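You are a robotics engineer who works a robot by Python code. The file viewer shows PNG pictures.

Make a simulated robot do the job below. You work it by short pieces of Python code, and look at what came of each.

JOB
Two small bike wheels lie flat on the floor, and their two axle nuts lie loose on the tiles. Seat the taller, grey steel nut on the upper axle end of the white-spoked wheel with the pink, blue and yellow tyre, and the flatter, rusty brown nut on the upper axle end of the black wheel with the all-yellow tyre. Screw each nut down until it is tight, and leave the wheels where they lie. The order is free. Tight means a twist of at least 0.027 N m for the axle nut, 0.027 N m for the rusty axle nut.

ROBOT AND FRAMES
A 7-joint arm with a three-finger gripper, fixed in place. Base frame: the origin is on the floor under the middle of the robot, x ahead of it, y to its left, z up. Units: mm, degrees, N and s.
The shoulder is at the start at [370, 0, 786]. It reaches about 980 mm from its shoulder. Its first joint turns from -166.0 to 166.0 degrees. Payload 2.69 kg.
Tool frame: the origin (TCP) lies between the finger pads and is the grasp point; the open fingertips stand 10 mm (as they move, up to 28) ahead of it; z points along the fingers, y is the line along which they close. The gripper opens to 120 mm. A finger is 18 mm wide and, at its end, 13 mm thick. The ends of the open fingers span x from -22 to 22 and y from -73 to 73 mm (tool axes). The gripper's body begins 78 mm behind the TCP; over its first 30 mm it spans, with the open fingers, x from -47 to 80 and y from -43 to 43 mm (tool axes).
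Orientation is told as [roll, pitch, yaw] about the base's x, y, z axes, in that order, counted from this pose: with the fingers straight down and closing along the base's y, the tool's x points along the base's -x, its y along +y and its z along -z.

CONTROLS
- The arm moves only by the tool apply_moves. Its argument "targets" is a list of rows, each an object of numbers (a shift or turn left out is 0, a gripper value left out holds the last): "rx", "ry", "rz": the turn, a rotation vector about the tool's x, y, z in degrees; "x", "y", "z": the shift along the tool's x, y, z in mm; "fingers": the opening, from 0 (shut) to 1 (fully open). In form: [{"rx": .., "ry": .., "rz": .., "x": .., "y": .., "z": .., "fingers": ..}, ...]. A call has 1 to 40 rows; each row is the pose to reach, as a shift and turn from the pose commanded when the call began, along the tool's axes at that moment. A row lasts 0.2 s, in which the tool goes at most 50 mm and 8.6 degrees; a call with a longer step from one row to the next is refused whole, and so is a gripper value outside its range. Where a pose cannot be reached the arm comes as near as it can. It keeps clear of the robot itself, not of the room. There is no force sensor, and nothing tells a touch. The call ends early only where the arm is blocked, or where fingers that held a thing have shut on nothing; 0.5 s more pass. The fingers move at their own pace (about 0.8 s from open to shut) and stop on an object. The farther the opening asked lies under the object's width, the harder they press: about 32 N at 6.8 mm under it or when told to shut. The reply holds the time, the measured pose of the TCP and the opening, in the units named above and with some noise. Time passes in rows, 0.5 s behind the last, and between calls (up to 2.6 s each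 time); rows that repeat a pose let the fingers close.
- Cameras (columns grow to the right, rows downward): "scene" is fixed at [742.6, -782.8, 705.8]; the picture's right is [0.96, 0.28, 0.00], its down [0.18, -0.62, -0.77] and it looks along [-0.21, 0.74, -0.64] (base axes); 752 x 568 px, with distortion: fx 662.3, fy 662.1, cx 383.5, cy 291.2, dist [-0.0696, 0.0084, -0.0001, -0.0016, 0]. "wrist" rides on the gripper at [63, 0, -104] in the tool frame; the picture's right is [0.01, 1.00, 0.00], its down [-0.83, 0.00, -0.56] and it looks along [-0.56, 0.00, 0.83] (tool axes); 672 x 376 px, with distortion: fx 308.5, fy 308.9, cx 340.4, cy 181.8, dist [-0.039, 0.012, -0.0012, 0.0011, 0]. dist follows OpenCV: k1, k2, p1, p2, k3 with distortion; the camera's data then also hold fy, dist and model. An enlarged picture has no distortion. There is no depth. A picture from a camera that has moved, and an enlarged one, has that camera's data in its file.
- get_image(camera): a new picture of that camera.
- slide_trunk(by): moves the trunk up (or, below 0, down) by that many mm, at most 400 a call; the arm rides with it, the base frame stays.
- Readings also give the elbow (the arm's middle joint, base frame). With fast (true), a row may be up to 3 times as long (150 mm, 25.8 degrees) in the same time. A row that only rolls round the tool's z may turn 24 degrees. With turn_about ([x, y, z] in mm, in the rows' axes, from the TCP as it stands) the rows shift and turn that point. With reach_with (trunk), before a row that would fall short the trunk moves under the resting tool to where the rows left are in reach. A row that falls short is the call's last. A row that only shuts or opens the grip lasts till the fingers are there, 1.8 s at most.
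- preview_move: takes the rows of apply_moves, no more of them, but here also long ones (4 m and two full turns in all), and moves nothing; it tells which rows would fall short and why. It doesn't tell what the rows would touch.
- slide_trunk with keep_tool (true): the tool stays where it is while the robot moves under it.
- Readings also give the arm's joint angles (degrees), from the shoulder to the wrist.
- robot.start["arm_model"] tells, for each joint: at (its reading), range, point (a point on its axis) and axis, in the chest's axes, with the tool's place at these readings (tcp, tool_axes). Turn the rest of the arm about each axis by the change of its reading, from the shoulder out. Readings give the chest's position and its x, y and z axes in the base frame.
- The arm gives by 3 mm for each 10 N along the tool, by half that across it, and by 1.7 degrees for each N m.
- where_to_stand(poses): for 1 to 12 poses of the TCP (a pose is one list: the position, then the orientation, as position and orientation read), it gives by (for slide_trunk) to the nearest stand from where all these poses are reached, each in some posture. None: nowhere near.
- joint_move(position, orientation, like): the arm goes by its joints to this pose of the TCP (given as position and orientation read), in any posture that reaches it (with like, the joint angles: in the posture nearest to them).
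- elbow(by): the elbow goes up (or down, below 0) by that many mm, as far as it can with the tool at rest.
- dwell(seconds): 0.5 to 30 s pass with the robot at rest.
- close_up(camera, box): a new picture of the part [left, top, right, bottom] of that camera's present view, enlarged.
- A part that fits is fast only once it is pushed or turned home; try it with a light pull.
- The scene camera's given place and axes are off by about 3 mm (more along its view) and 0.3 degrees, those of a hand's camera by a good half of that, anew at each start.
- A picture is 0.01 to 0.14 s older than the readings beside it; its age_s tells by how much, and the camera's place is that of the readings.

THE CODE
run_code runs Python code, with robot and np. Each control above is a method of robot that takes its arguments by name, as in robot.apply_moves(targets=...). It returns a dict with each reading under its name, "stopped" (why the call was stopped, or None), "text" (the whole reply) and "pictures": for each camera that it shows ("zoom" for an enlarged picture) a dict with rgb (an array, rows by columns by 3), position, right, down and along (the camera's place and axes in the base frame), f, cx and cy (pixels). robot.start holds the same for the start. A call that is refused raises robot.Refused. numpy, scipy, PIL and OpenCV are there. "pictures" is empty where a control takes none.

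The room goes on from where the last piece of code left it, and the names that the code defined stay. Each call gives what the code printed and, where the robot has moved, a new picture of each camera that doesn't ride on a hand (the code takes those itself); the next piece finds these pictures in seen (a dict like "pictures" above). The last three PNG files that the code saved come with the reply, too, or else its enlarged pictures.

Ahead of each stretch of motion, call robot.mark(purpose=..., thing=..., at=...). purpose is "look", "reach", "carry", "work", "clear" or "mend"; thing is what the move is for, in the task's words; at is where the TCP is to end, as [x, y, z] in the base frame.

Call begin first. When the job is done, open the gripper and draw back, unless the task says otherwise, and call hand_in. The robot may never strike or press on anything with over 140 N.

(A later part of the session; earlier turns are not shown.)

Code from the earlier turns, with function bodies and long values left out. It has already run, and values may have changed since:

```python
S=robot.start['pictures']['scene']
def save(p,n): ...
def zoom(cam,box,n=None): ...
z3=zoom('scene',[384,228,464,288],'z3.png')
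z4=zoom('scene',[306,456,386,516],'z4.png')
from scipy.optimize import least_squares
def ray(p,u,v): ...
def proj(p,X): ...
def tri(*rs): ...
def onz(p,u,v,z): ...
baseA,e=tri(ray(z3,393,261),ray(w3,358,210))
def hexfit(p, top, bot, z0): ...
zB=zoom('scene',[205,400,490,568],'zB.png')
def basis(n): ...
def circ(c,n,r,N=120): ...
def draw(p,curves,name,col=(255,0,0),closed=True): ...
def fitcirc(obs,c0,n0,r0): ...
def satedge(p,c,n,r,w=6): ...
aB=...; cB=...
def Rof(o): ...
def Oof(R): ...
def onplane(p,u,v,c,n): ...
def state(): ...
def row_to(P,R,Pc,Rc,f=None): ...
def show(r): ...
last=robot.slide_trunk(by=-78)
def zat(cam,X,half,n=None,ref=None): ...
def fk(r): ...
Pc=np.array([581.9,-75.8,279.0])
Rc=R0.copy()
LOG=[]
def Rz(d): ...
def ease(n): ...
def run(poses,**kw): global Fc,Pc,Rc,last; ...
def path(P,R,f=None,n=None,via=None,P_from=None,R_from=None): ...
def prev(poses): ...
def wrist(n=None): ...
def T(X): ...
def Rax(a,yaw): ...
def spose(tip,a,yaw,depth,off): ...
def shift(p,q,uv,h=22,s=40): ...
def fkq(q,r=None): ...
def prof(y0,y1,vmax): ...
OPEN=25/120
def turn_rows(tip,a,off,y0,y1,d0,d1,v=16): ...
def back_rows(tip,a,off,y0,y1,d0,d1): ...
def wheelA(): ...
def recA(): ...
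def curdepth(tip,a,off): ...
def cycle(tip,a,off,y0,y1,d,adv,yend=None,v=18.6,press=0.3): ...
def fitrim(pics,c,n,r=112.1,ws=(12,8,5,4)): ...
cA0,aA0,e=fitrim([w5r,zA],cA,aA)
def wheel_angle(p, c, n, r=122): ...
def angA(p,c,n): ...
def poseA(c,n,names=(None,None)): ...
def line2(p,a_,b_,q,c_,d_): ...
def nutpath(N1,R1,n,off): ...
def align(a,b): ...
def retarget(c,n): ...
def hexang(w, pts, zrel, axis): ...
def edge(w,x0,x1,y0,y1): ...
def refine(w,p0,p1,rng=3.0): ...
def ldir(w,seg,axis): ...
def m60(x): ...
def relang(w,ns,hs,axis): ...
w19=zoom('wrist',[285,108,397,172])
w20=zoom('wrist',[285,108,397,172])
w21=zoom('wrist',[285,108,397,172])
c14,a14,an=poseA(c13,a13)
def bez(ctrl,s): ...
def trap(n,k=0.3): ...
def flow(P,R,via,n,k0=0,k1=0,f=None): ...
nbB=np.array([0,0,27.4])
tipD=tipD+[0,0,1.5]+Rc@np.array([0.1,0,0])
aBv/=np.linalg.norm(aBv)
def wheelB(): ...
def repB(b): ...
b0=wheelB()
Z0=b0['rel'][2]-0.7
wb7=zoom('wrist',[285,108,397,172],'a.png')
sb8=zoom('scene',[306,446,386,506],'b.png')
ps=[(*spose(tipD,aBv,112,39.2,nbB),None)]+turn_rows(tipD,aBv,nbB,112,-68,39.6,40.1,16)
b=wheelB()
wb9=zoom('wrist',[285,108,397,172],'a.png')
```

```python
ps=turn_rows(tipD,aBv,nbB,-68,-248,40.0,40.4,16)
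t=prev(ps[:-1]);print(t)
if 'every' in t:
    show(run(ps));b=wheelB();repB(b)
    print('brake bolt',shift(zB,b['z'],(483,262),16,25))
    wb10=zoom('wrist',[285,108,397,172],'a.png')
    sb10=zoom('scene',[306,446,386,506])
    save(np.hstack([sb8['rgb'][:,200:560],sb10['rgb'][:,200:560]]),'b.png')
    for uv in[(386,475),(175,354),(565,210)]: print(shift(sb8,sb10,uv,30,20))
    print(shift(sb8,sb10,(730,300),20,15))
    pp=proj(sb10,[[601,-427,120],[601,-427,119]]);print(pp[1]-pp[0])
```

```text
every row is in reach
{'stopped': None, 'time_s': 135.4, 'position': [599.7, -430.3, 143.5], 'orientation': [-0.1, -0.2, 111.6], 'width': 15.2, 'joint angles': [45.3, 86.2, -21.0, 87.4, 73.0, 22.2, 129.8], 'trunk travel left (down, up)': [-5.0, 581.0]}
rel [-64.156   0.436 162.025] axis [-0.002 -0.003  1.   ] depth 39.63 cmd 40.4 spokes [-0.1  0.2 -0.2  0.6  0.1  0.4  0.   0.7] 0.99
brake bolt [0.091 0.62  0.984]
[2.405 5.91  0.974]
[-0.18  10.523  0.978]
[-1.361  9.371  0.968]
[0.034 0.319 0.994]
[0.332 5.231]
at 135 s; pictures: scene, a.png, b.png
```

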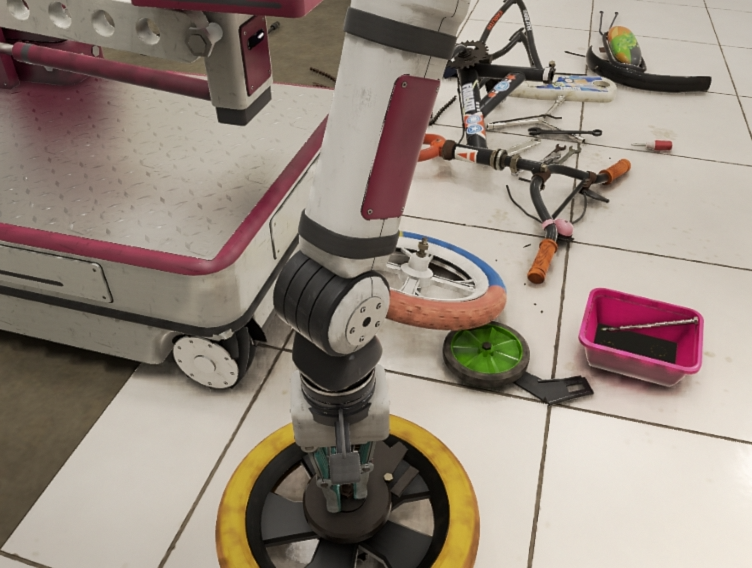

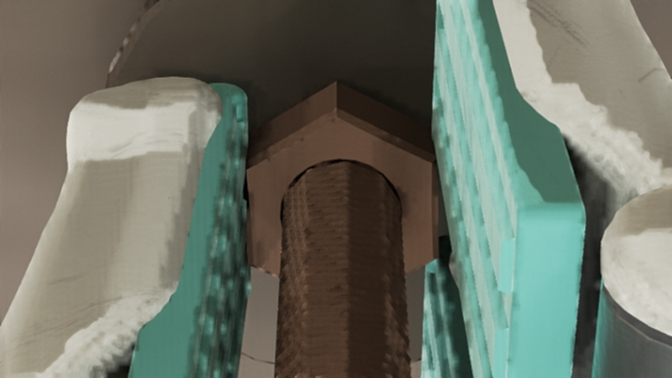

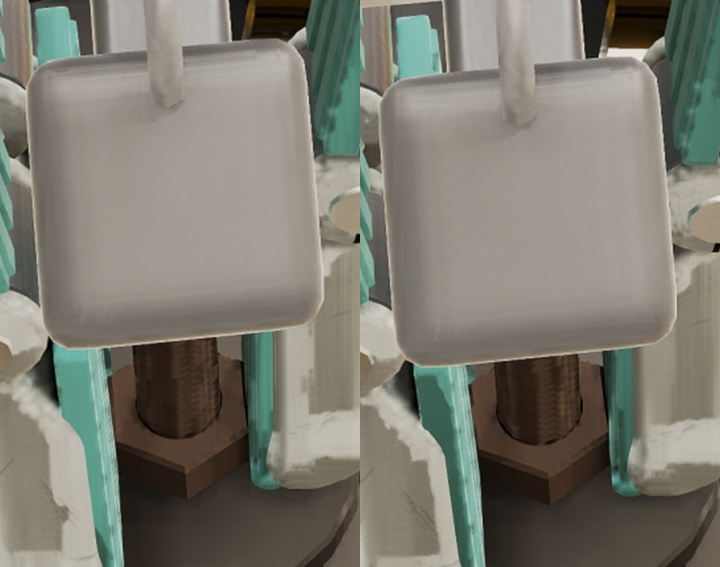

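```python
GRIP=10/120
robot.mark(purpose='work',thing='rusty axle nut',at=[float(x) for x in spose(tipD,aBv,112,41,nbB)[0]])
ps=back_rows(tipD,aBv,nbB,-248,112,39.4,38.6)
ps[0]=(*spose(tipD,aBv,-248,39.4,nbB),None);ps.insert(1,(ps[0][0],ps[0][1],OPEN))
ps+=[(ps[-1][0],ps[-1][1],GRIP)]
ps+=turn_rows(tipD,aBv,nbB,112,-248,39.3,40.7,20)
print(len(ps))
show(run(ps));b=wheelB();repB(b)
print('brake bolt',shift(zB,b['z'],(483,262),16,25))
wb11=zoom('wrist',[285,108,397,172],'a.png')
sb11=zoom('scene',[306,446,386,506],'b.png')
for uv in[(386,475),(175,354),(565,210)]: print(shift(sb8,sb11,uv,30,20))
print(shift(sb8,sb11,(730,300),20,15))
```

```text
40
{'stopped': None, 'time_s': 144.8, 'position': [601.0, -430.9, 143.9], 'orientation': [0.1, -0.1, 111.6], 'width': 15.2, 'joint angles': [44.9, 86.2, -21.2, 87.5, 73.5, 22.2, 129.7], 'trunk travel left (down, up)': [-5.0, 581.0]}
rel [-63.608   0.768 161.464] axis [ 0.001 -0.002  1.   ] depth 40.2 cmd 40.7 spokes [ 0.1 -0.1  0.2  0.   0.2  0.4  0.2  0.5] 0.99
brake bolt [0.469 0.306 0.975]
[4.293 9.072 0.958]
[ 2.954 11.241  0.989]
[ 2.41  11.821  0.972]
[ 2.    -0.069  0.987]
at 145 s; pictures: scene, a.png, b.png
```

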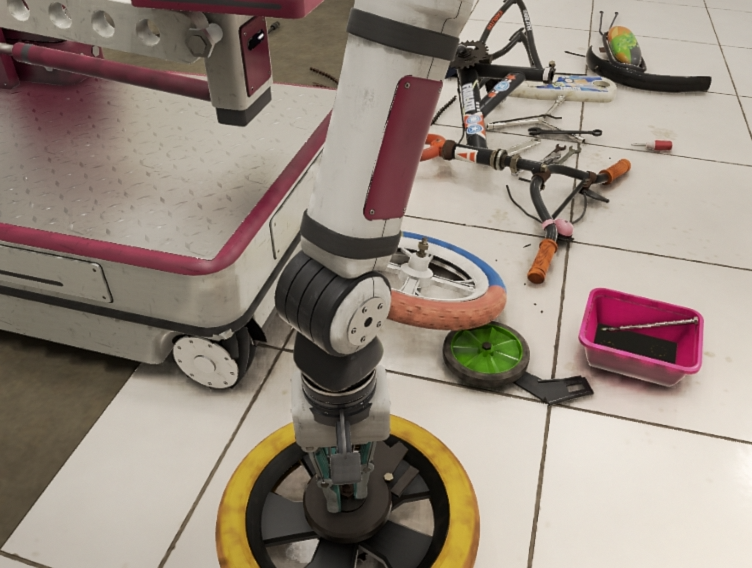

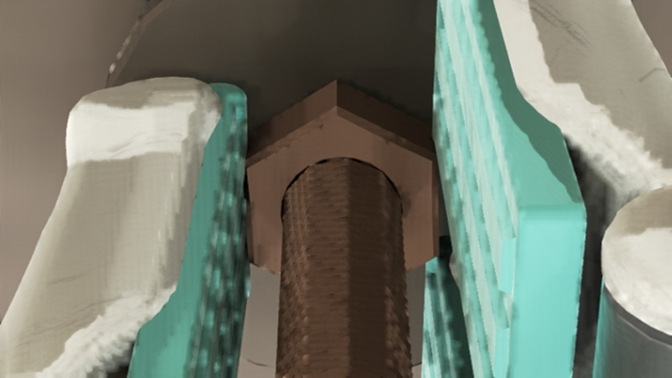

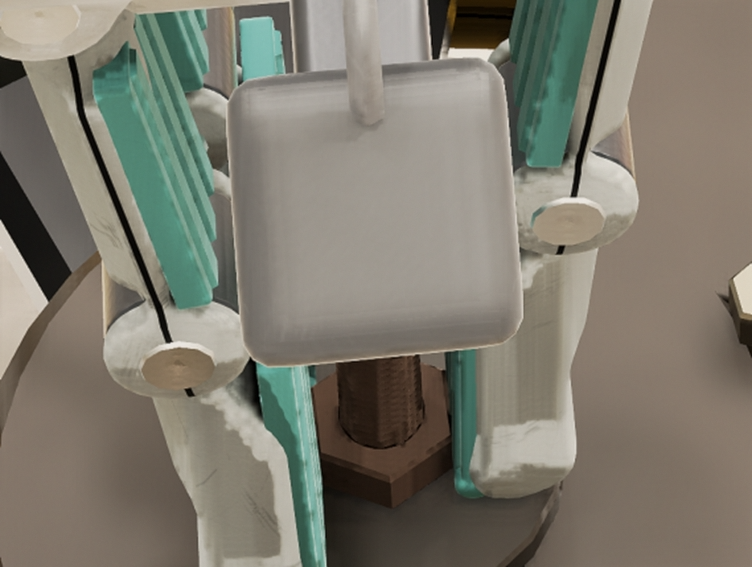

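```python
ps=back_rows(tipD,aBv,nbB,-248,112,39.7,39.0)
ps[0]=(*spose(tipD,aBv,-248,39.7,nbB),None);ps.insert(1,(ps[0][0],ps[0][1],OPEN))
ps+=[(ps[-1][0],ps[-1][1],0.0)]
ps+=turn_rows(tipD,aBv,nbB,112,-198,39.8,41.2,18)
print(len(ps))
show(run(ps));b=wheelB();repB(b);save(b['z'],'c.png')
print('brake bolt',shift(zB,b['z'],(483,262),16,25))
wb12=zoom('wrist',[251,108,431,209],'a.png')
sb12=zoom('scene',[306,446,386,506],'b.png')
```

```text
39
{'stopped': None, 'time_s': 153.7, 'position': [600.8, -431.0, 144.2], 'orientation': [0.0, 0.0, 161.4], 'width': 15.2, 'joint angles': [51.3, 84.2, -13.1, 87.6, 58.2, 15.4, 88.8], 'trunk travel left (down, up)': [-5.0, 581.0]}
rel [-63.273   0.303 161.837] axis [ 0.008 -0.     1.   ] depth 39.82 cmd 41.2 spokes [ 0.3 -0.4  0.2 -0.3  0.4  0.4  0.3  0.6] 0.98
brake bolt [0.767 0.128 0.986]
at 154 s; pictures: scene, c.png, a.png, b.png
```

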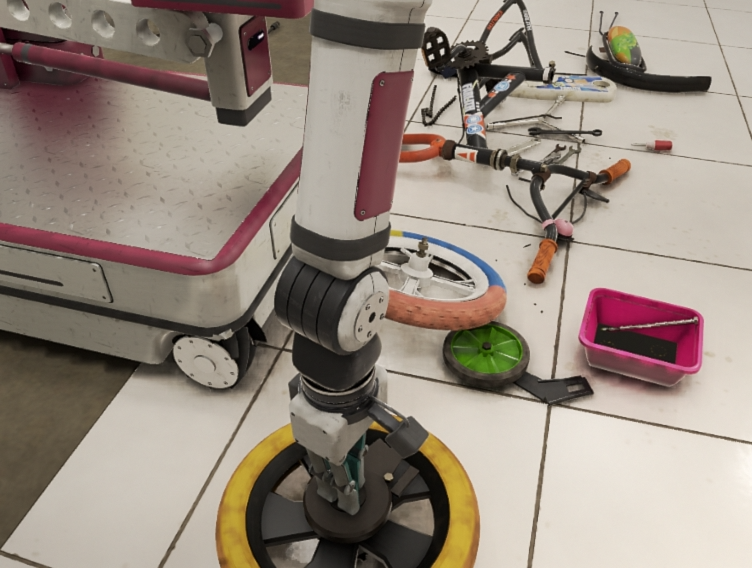

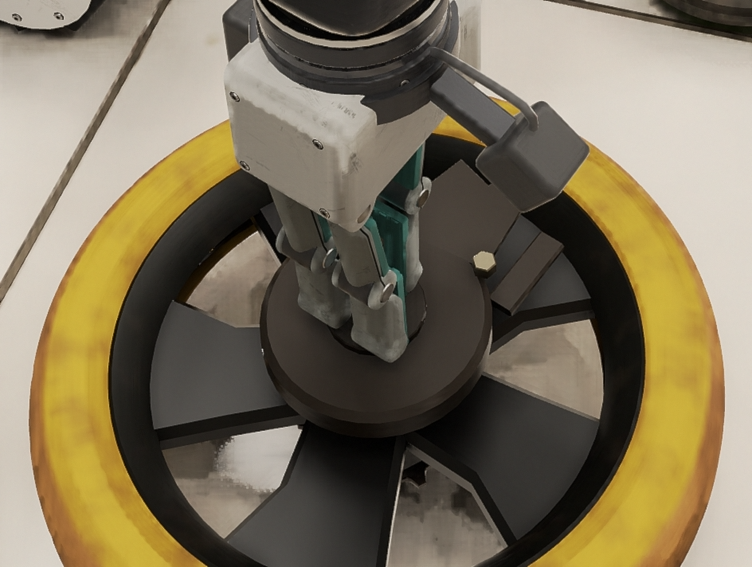

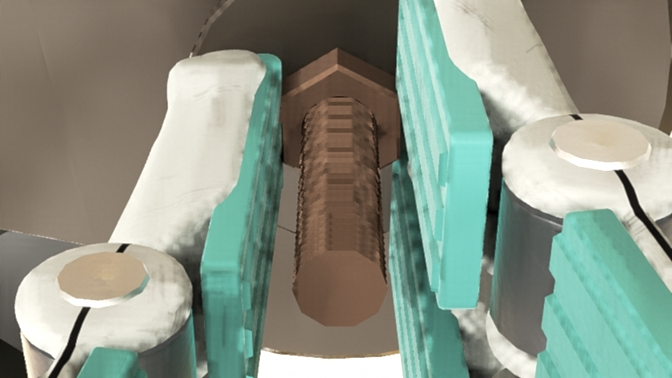

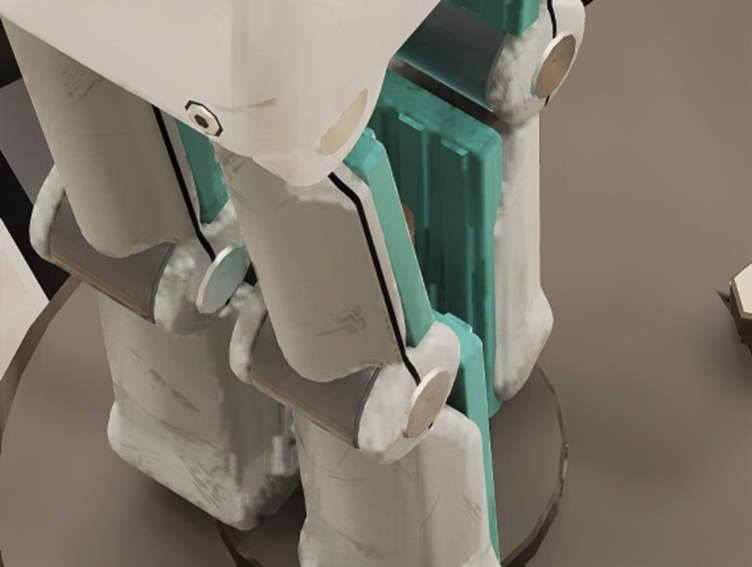

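```python
wb12b=zoom('wrist',[285,108,397,172])
robot.mark(purpose='work',thing='rusty axle nut',at=[float(x) for x in spose(tipD,aBv,-260,44.5,nbB)[0]])
ys=prof(-198,-260,10);dp=np.interp(np.arange(len(ys)),[0,3,len(ys)-1],[42,44.3,44.6])
show(run([(*spose(tipD,aBv,y,d_,nbB),None) for y,d_ in zip(ys,dp)]));b=wheelB();repB(b);save(b['z'],'c.png')
print('brake bolt',shift(zB,b['z'],(483,262),16,35))
wb13=zoom('wrist',[251,108,431,209]);wb13b=zoom('wrist',[285,108,397,172]);print('slip',shift(wb12b,wb13b,(338,100),25,20))
save(np.vstack([wb12['rgb'],wb13['rgb']]),'a.png')
sb13=zoom('scene',[306,446,386,506],'b.png')
```

```text
{'stopped': None, 'time_s': 155.6, 'position': [601.7, -429.3, 144.2], 'orientation': [-0.2, 0.3, 99.9], 'width': 15.2, 'joint angles': [44.3, 86.5, -21.9, 87.6, 76.1, 22.6, 139.6], 'trunk travel left (down, up)': [-5.0, 581.0]}
rel [-62.753   0.462 161.59 ] axis [ 0.006 -0.015  1.   ] depth 40.07 cmd 44.6 spokes [  8.  -12.3  -0.3 -13.3   6.   14.   -1.1  14. ] 0.95
brake bolt [ 7.454 13.869  0.965]
slip [11.471 17.721  0.688]
at 156 s; pictures: scene, c.png, a.png, b.png
```

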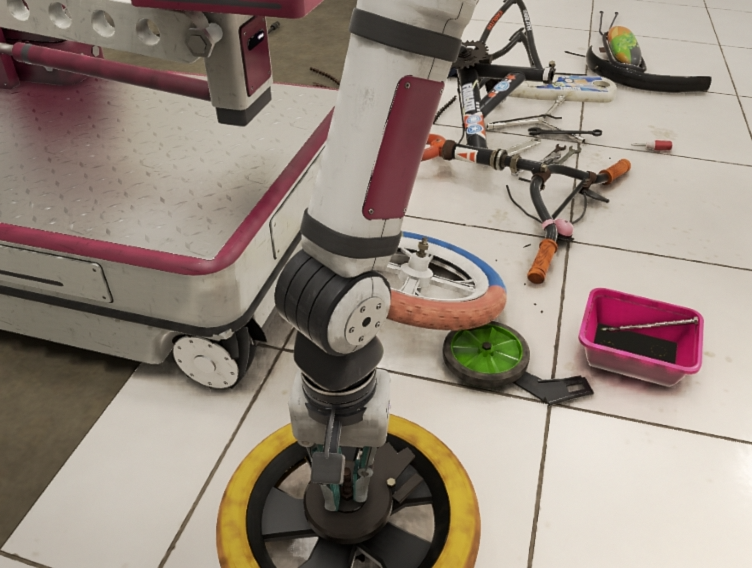

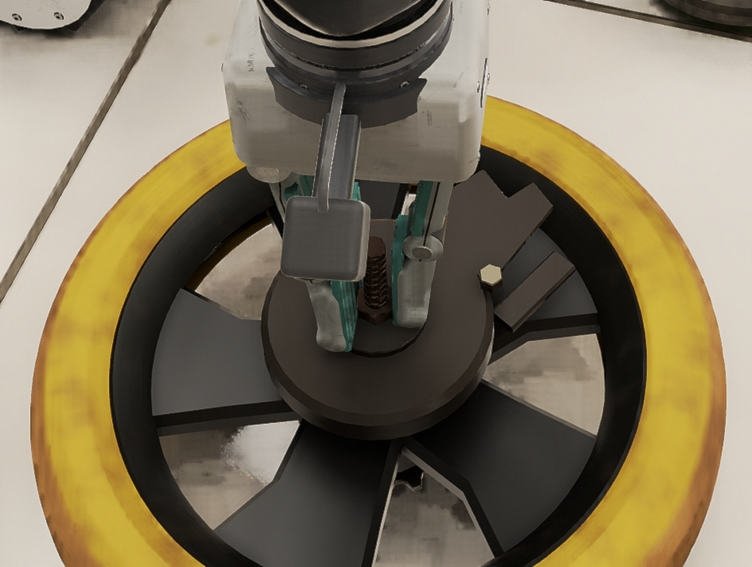

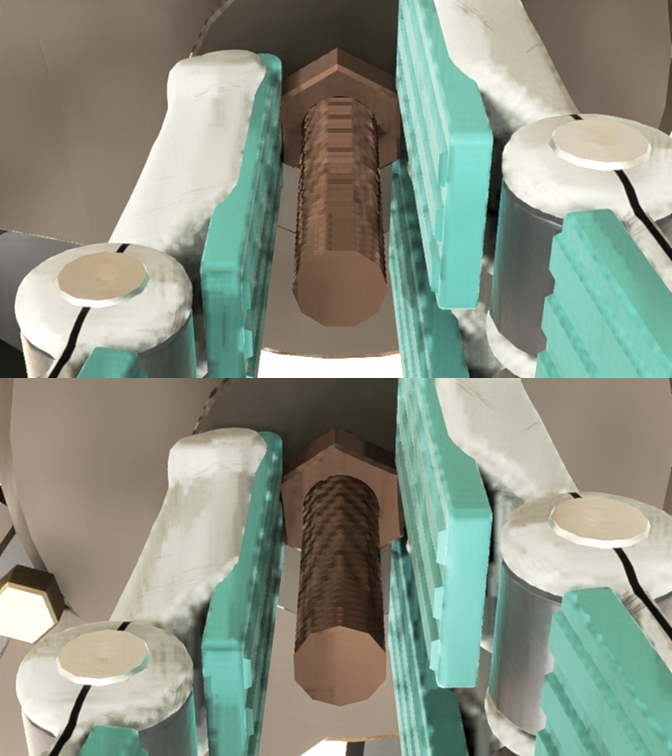

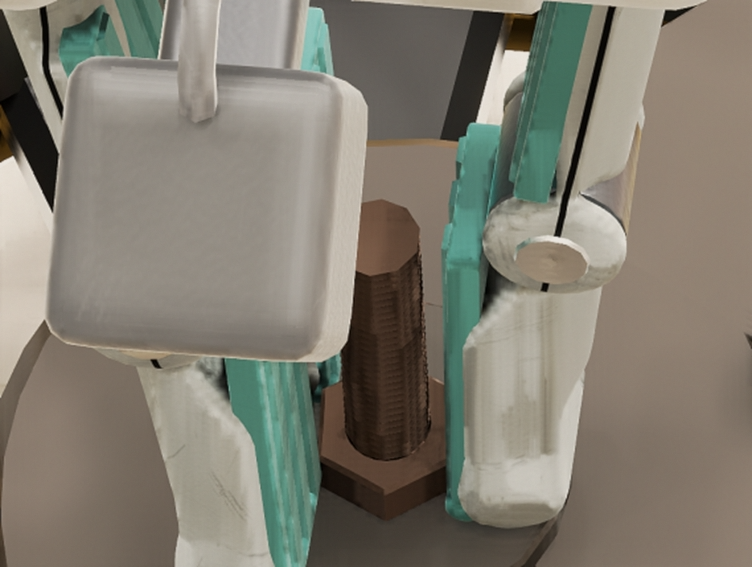

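```python
def sceneB():
    z=zoom('scene',[205,400,490,568]);c,n,e=fitrim([z],cB,aB,r=106.7,ws=(6,4,3,2));return z,c,n,e
cb2,ab2,e=fitrim([zB],cB,aB,r=106.7,ws=(6,4,3,2));print(cb2,ab2*1000,e)
c_,n_,e=fitrim([b0['z']],cB,aB,r=106.7,ws=(6,4,3,2));print('same pose, hand in view',c_-cb2,(n_-ab2)*1000,e)
for i in range(2):
    z,c_,n_,e=sceneB();print('now',c_-cb2,(n_-ab2)*1000,e,'foot',(c_-n_*87)-(cb2-ab2*87))
print('tip',onz(sb13,377,238,156.7)-onz(z4,367,133,156.7))
def angB(z):
    out=[]
    for uv,h in[((168,305),75),((160,432),75),((483,262),118)]:
        s=shift(zB,z,uv,18,60);A=onz(zB,*uv,h)-cb2;B=onz(z,uv[0]+s[0],uv[1]+s[1],h)-c_
        out.append((round(np.degrees(np.arctan2(A[0]*B[1]-A[1]*B[0],A[:2]@B[:2])),1),round(s[2],2)))
    return np.array(out)
print(angB(z));print([r_['chest position'] for _,_,r_ in LOG[-4:]])
```

```text
[ 600.995 -426.618   88.942] [ -3.902  -1.183 999.992] 0.04437718218879638
same pose, hand in view [ 0.025 -0.062  0.108] [0.091 0.14  0.001] 0.04804214606471646
now [ 0.967 -0.5    0.178] [ 5.185 -6.214 -0.02 ] 0.03990826041525963 foot [0.516 0.041 0.18 ]
now [ 0.959 -0.491  0.15 ] [ 5.23  -6.401 -0.021] 0.04259113322148522 foot [0.503 0.066 0.151]
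tip [ 1.409 -0.935  0.   ]
[[-4.3   0.98]
 [-4.2   0.97]
 [-7.5   0.96]]
[[367.3, -1.7, 709.6], [367.2, -0.5, 708.4], [367.3, -0.5, 708.6], [367.1, -0.4, 708.7]]
at 156 s; pictures: 346_zoom.png, 347_zoom.png
```

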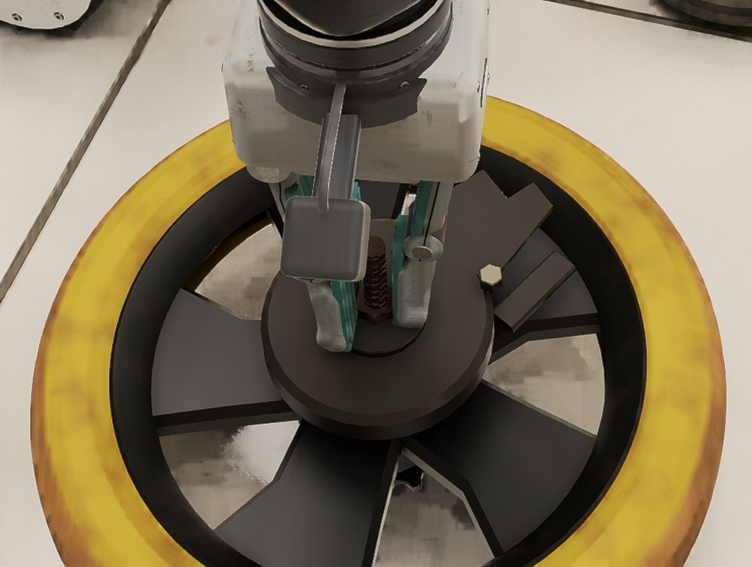

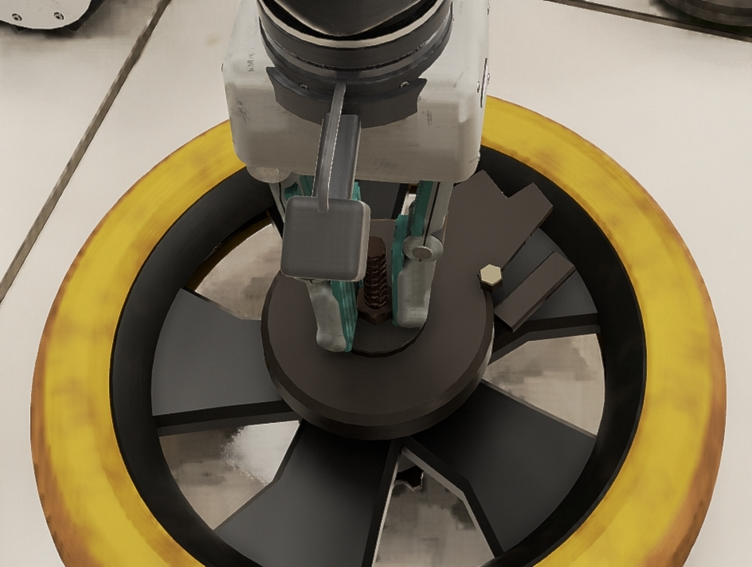

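```python
def tiltB(k=3):
    R_=[sceneB() for i in range(k)];c=np.mean([r[1] for r in R_],0);n=np.mean([r[2] for r in R_],0)
    t=(n-ab2)[:2]*1000-[0.1,0.1];foot=((c-n*87)-(cb2-ab2*87));print('tilt mrad',t,'foot',foot,'c',c-cb2);return t,foot,R_[-1][0],c
t=np.array([5.1,-6.4])
robot.mark(purpose='work',thing='rusty axle nut',at=[float(x) for x in Pc])
tipD=tipD-np.r_[t*0.118*1.1,0]
run([(*spose(tipD,aBv,-260,44.8,nbB),None)])
t,foot,z,c_=tiltB()
wb14=zoom('wrist',[251,108,431,209]);save(np.vstack([wb13['rgb'],wb14['rgb']]),'a.png')
sb14=zoom('scene',[316,470,376,515],'b.png')
```

```text
tilt mrad [ 0.908 -2.009] foot [0.469 0.118 0.062] c [ 0.557 -0.048  0.062]
at 156 s; pictures: scene, a.png, b.png
```

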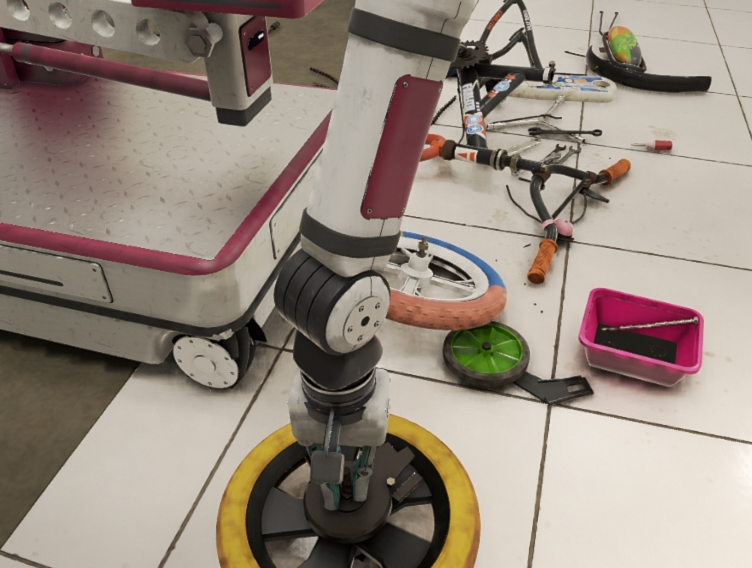

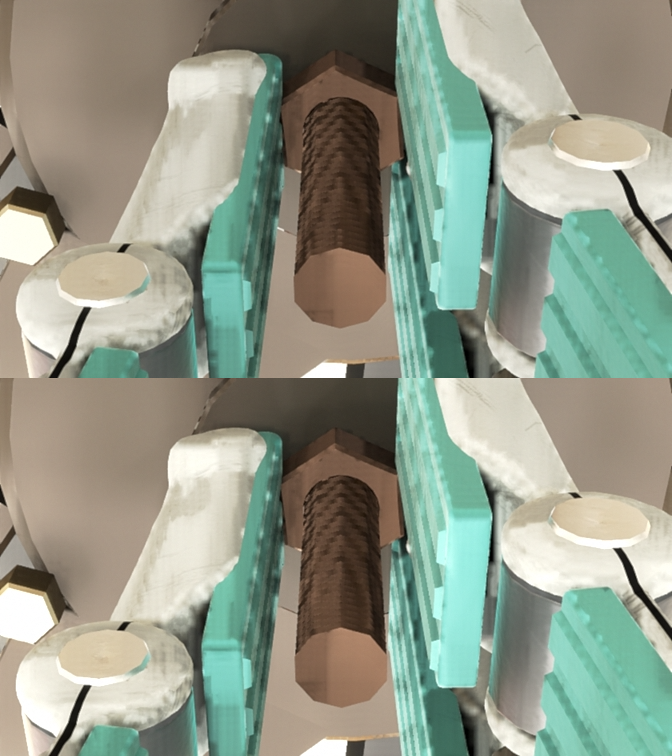

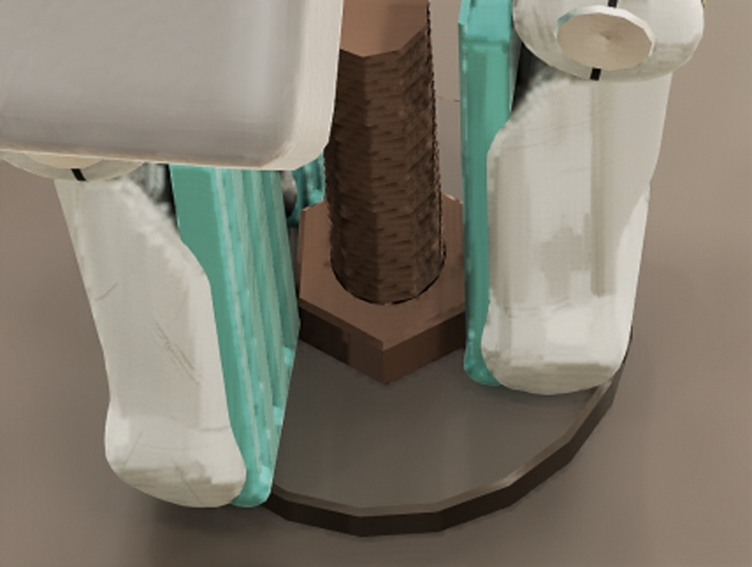

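```python
tipD=tipD+[-0.17,0.37,0]
run([(*spose(tipD,aBv,-260,44.8,nbB),None)])
t,foot,z,c_=tiltB(4)
save(z,'a.png')
```

```text
tilt mrad [ 0.949 -1.932] foot [0.464 0.132 0.058] c [ 0.555 -0.027  0.058]
at 156 s; pictures: scene, a.png
```

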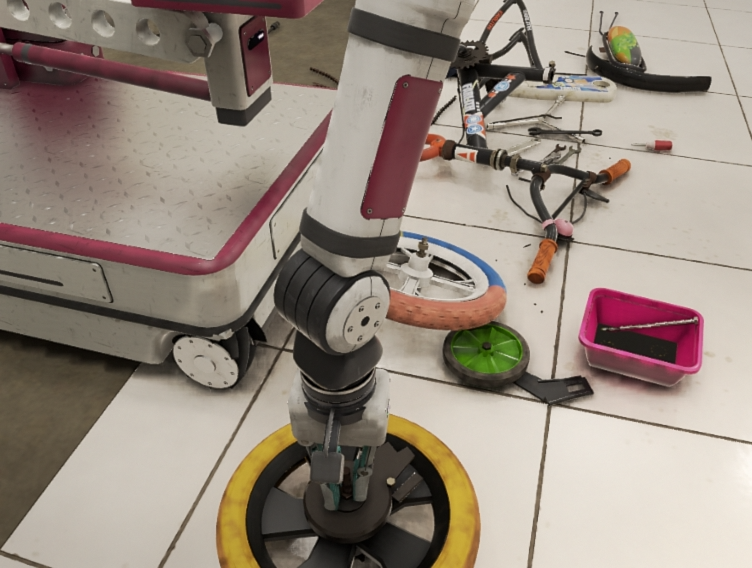

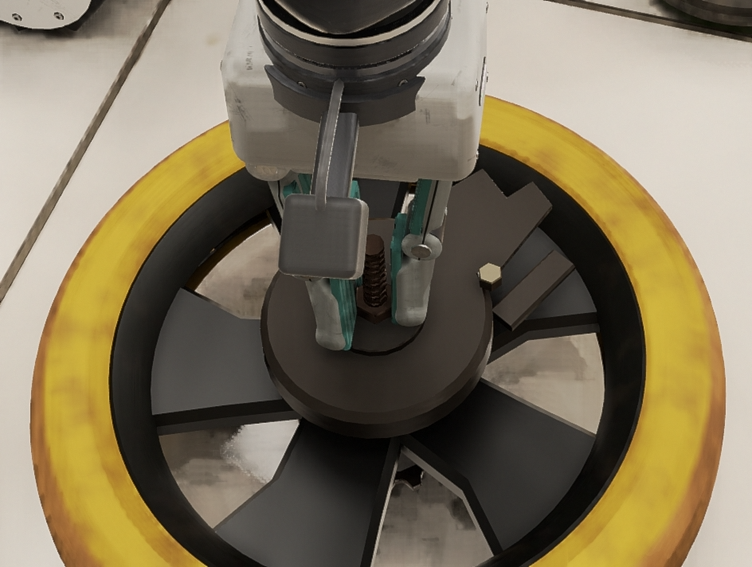

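```python
wb14b=zoom('wrist',[285,108,397,172])
show(run([(*spose(tipD,aBv,y,44.8,nbB),None) for y in(-261,-262.5,-264,-265.5,-267,-268)]))
t,foot,z,c_=tiltB(4);print(angB(z))
wb15b=zoom('wrist',[285,108,397,172]);save(np.vstack([wb12b['rgb'][:300],wb14b['rgb'][:300],wb15b['rgb'][:300]]),'a.png')
sb15=zoom('scene',[316,470,376,515],'b.png')
```

```text
{'stopped': None, 'time_s': 157.9, 'position': [600.9, -429.6, 144.1], 'orientation': [-0.1, -0.1, 91.8], 'width': 15.2, 'joint angles': [43.4, 87.0, -23.3, 87.4, 76.8, 24.1, 148.1], 'trunk travel left (down, up)': [-5.0, 581.0]}
tilt mrad [-5.312 -0.523] foot [ 0.379 -0.043 -0.013] c [-0.075 -0.08  -0.016]
[[ -8.1    0.94]
 [ -8.2    0.94]
 [-11.3    0.96]]
at 158 s; pictures: scene, a.png, b.png
```

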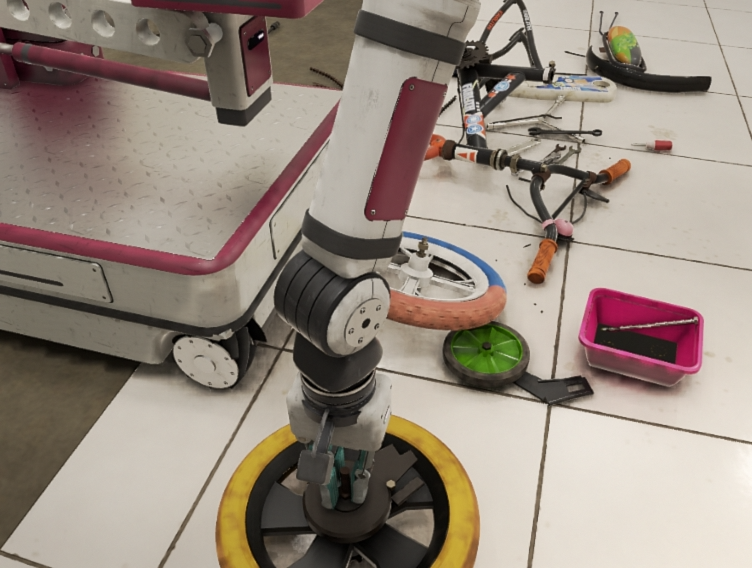

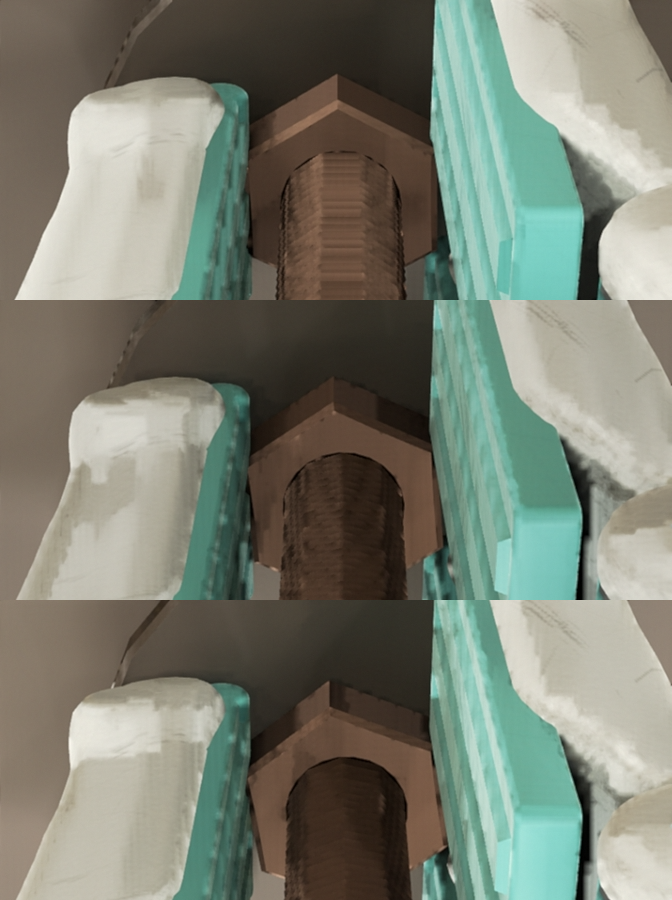

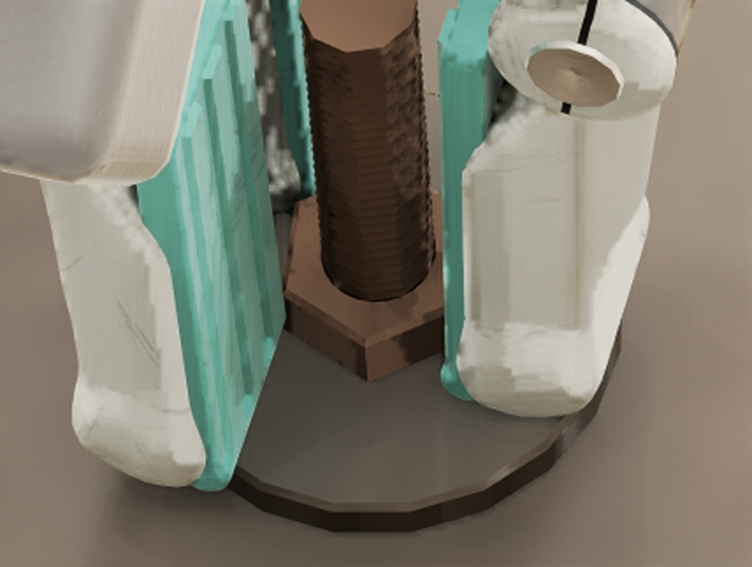

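```python
for nm,w in [('wb7',wb7),('wb10',wb10),('wb11',wb11),('wb12',wb12b),('wb13',wb13b),('wb14',wb14b),('wb15',wb15b),('A19',w19),('A20',w20),('A21',w21)]:
    l=edge(w,238,258,98,112);r_=edge(w,425,446,4,24);r2=edge(w,570,600,225,260)
    print(nm,round(l,1),round(r_,1),round(r2,1),'gap mm',round((r_-l)/13,2))
up=np.array([0,0,1.])
for nm,w,sg in[('wb7',wb7,[((248,133),(339,83)),((339,83),(430,131))]),('wb11',wb11,[((248,136),(336,80)),((336,80),(430,126))]),('wb12',wb12b,[((250,126),(337,73)),((337,73),(430,119))]),('wb14',wb14b,[((250,134),(333,76)),((333,76),(430,113))]),('wb15',wb15b,[((252,142),(329,81)),((329,81),(428,109))])]:
    print(nm,[round(ldir(w,s,up),1) for s in sg])
```

```text
wb7 245.1 436.2 585.1 gap mm 14.7
wb10 247.3 434.7 584.1 gap mm 14.42
wb11 246.6 435.5 585.0 gap mm 14.53
wb12 248.5 433.5 583.5 gap mm 14.22
wb13 249.4 432.4 582.7 gap mm 14.08
wb14 249.5 432.4 582.5 gap mm 14.07
wb15 248.4 432.4 582.6 gap mm 14.16
A19 246.6 434.9 581.1 gap mm 14.48
A20 246.7 434.9 581.2 gap mm 14.48
A21 247.1 434.7 581.0 gap mm 14.43
wb7 [np.float64(52.6), np.float64(52.7)]
wb11 [np.float64(55.0), np.float64(54.5)]
wb12 [np.float64(43.7), np.float64(43.4)]
wb14 [np.float64(46.1), np.float64(46.7)]
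wb15 [np.float64(40.8), np.float64(44.6)]
at 158 s; pictures: none, as the robot has not moved
```

```python
tipD=tipD+np.r_[np.array([5.1,-6.4])*0.118*1.1,0]-[-0.17,0.37,0]+[0.3,0,0]
robot.mark(purpose='clear',thing='rusty axle nut',at=[680,-380,300])
P1,R1=spose(tipD,aBv,-268,40.2,nbB)
ps=path(P1,R1,None,n=2)+[(P1,R1,None),(P1,R1,30/120)]
show(run(ps))
t,foot,z,c_=tiltB(2);print(angB(z));save(z,'a.png')
sb16=zoom('scene',[316,470,376,515],'b.png')
```

```text
{'stopped': None, 'time_s': 159.0, 'position': [601.1, -429.3, 144.2], 'orientation': [0.1, -0.2, 91.7], 'width': 29.9, 'joint angles': [43.2, 87.0, -23.5, 87.3, 76.4, 24.3, 148.6], 'trunk travel left (down, up)': [-5.0, 581.0]}
tilt mrad [ 0.331 -0.333] foot [ 0.423 -0.114  0.044] c [ 0.46  -0.134  0.044]
[[ -8.2    0.94]
 [ -8.4    0.94]
 [-11.4    0.96]]
at 159 s; pictures: scene, a.png, b.png
```

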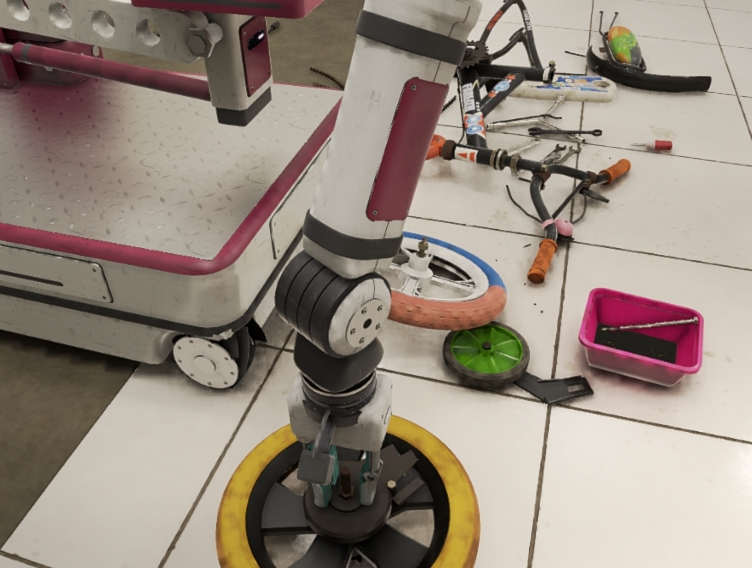

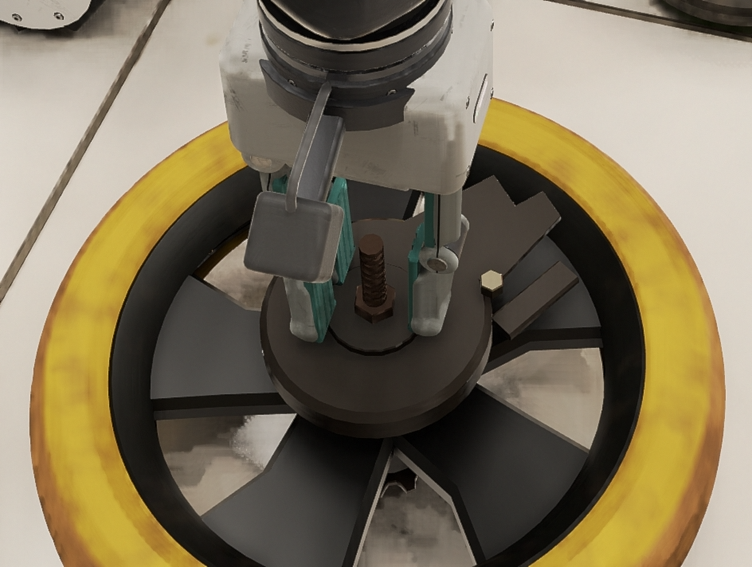

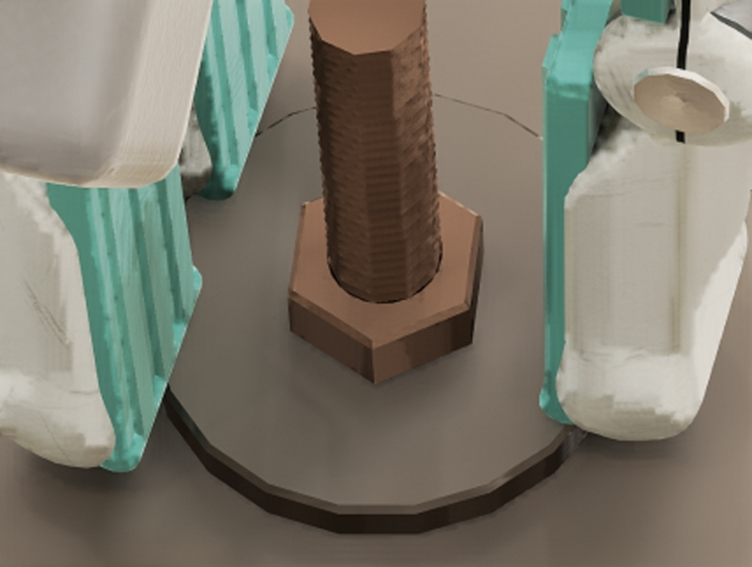

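```python
robot.mark(purpose='clear',thing='rusty axle nut',at=[float(x) for x in Pc+[0,0,150]])
ps=path(Pc+[0,0,150],Rc,None,n=8)
ps=[(P,R,(None if i<2 else 1.0)) for i,(P,R,_) in enumerate(ps)]
t=prev(ps);print(t)
if 'every' in t: show(run(ps))
t,foot,z,c_=tiltB(1);print(angB(z))
fa=zat('scene',[580,18,112],30,'a.png')
fw=zoom('scene',[310,200,610,420],'b.png')
fb=zoom('scene',[306,456,386,516],'c.png')
cf,af,e=fitrim([fw],c14,a14);print(cf-cA0,af,np.degrees(np.arccos(af@aA0)),e,angA(fw,cf,af))
```

```text
every row is in reach
{'stopped': None, 'time_s': 161.1, 'position': [601.3, -430.0, 294.4], 'orientation': [0.0, 0.0, 91.9], 'width': 119.8, 'joint angles': [37.8, 68.0, -30.4, 103.6, 69.7, 30.0, 151.1], 'trunk travel left (down, up)': [-5.0, 581.0]}
tilt mrad [0.267 0.087] foot [ 0.378 -0.047 -0.059] c [ 0.41  -0.031 -0.059]
[[ -8.2    0.94]
 [ -8.3    0.94]
 [-11.6    0.95]]
[-8.625  8.843 -3.259] [0.145 0.279 0.949] 0.3890233560748276 0.2861622174920342 0.0
at 161 s; pictures: scene, a.png, b.png, c.png
```

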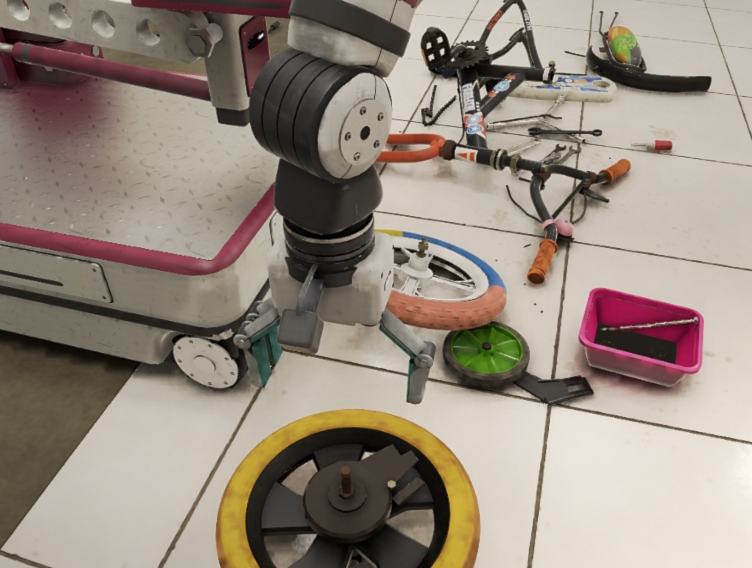

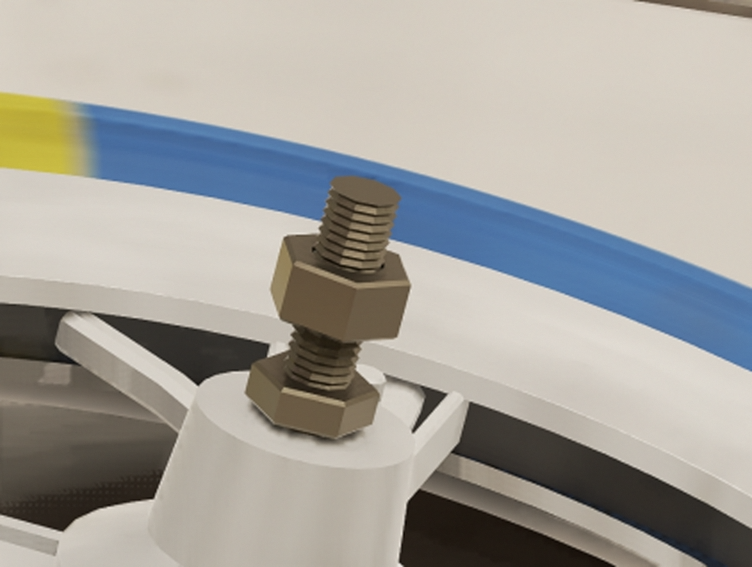

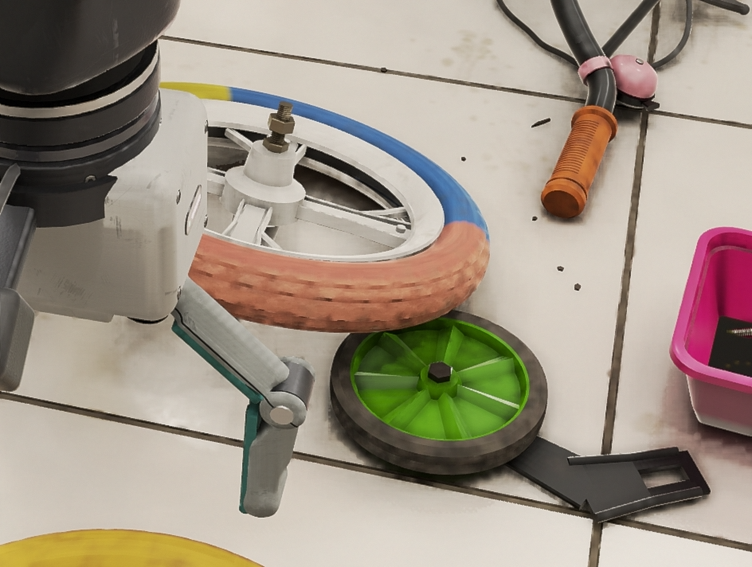

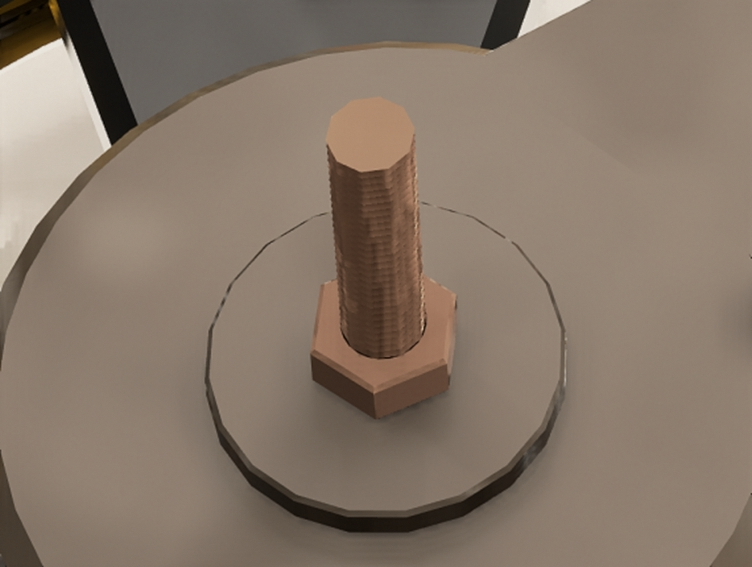

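```python
def hexphase(p,pts,c0,n):
    u_,v_,n=basis(n)
    def res(q):
        c=c0+q[0]*np.array(p['right'])+q[1]*np.array(p['down']);an=q[2]+np.arange(6)*np.pi/3
        V=proj(p,c+q[3]*(np.outer(np.cos(an),u_)+np.outer(np.sin(an),v_)));o=[]
        for t_ in pts:
            d=V-np.array(t_);o+=list(d[np.argmin((d**2).sum(1))])
        return o
    o,d=ray(p,*((np.array(pts[0])+pts[-1])/2));c0=o+d*np.linalg.norm(c0-o)
    s=min((least_squares(res,[0,0,t_,8.2]) for t_ in np.arange(0,1.05,.15)),key=lambda s:s.cost);return np.degrees(s.x[2])%60,s.x[3],s.cost
print('nut',hexphase(fa,[(271,287),(283,316),(346,340),(398,336)],cf+af*30,af))
print('hex',hexphase(fa,[(246,394),(277,426),(337,438),(373,421)],cf+af*20,af))
print('hex at start',hexphase(z3,[(341,283),(382,303),(424,304)],baseA,aA0))
Sn=robot.get_image(camera='scene')['pictures']['scene']
for nm,uv in[('tub',(690,350)),('grip',(540,268)),('bracket',(572,388)),('frame',(490,100))]: print(nm,shift(S,Sn,uv,16,8))
```

```text
nut (np.float64(49.6631378934506), np.float64(8.563999010397769), np.float64(1.2592288056626997))
hex (np.float64(9.863967977674466), np.float64(7.97314779868472), np.float64(11.388080631418415))
hex at start (np.float64(47.65799153746107), np.float64(6.9080586384328395), np.float64(62.480313433651695))
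tub [0.157 0.042 0.988]
grip [ 0.073 -0.005  0.994]
bracket [-0.029 -0.069  0.992]
frame [0.025 0.003 1.   ]
at 161 s; pictures: none, as the robot has not moved
```

Request:
hand_in()

```text
Handed in.
```

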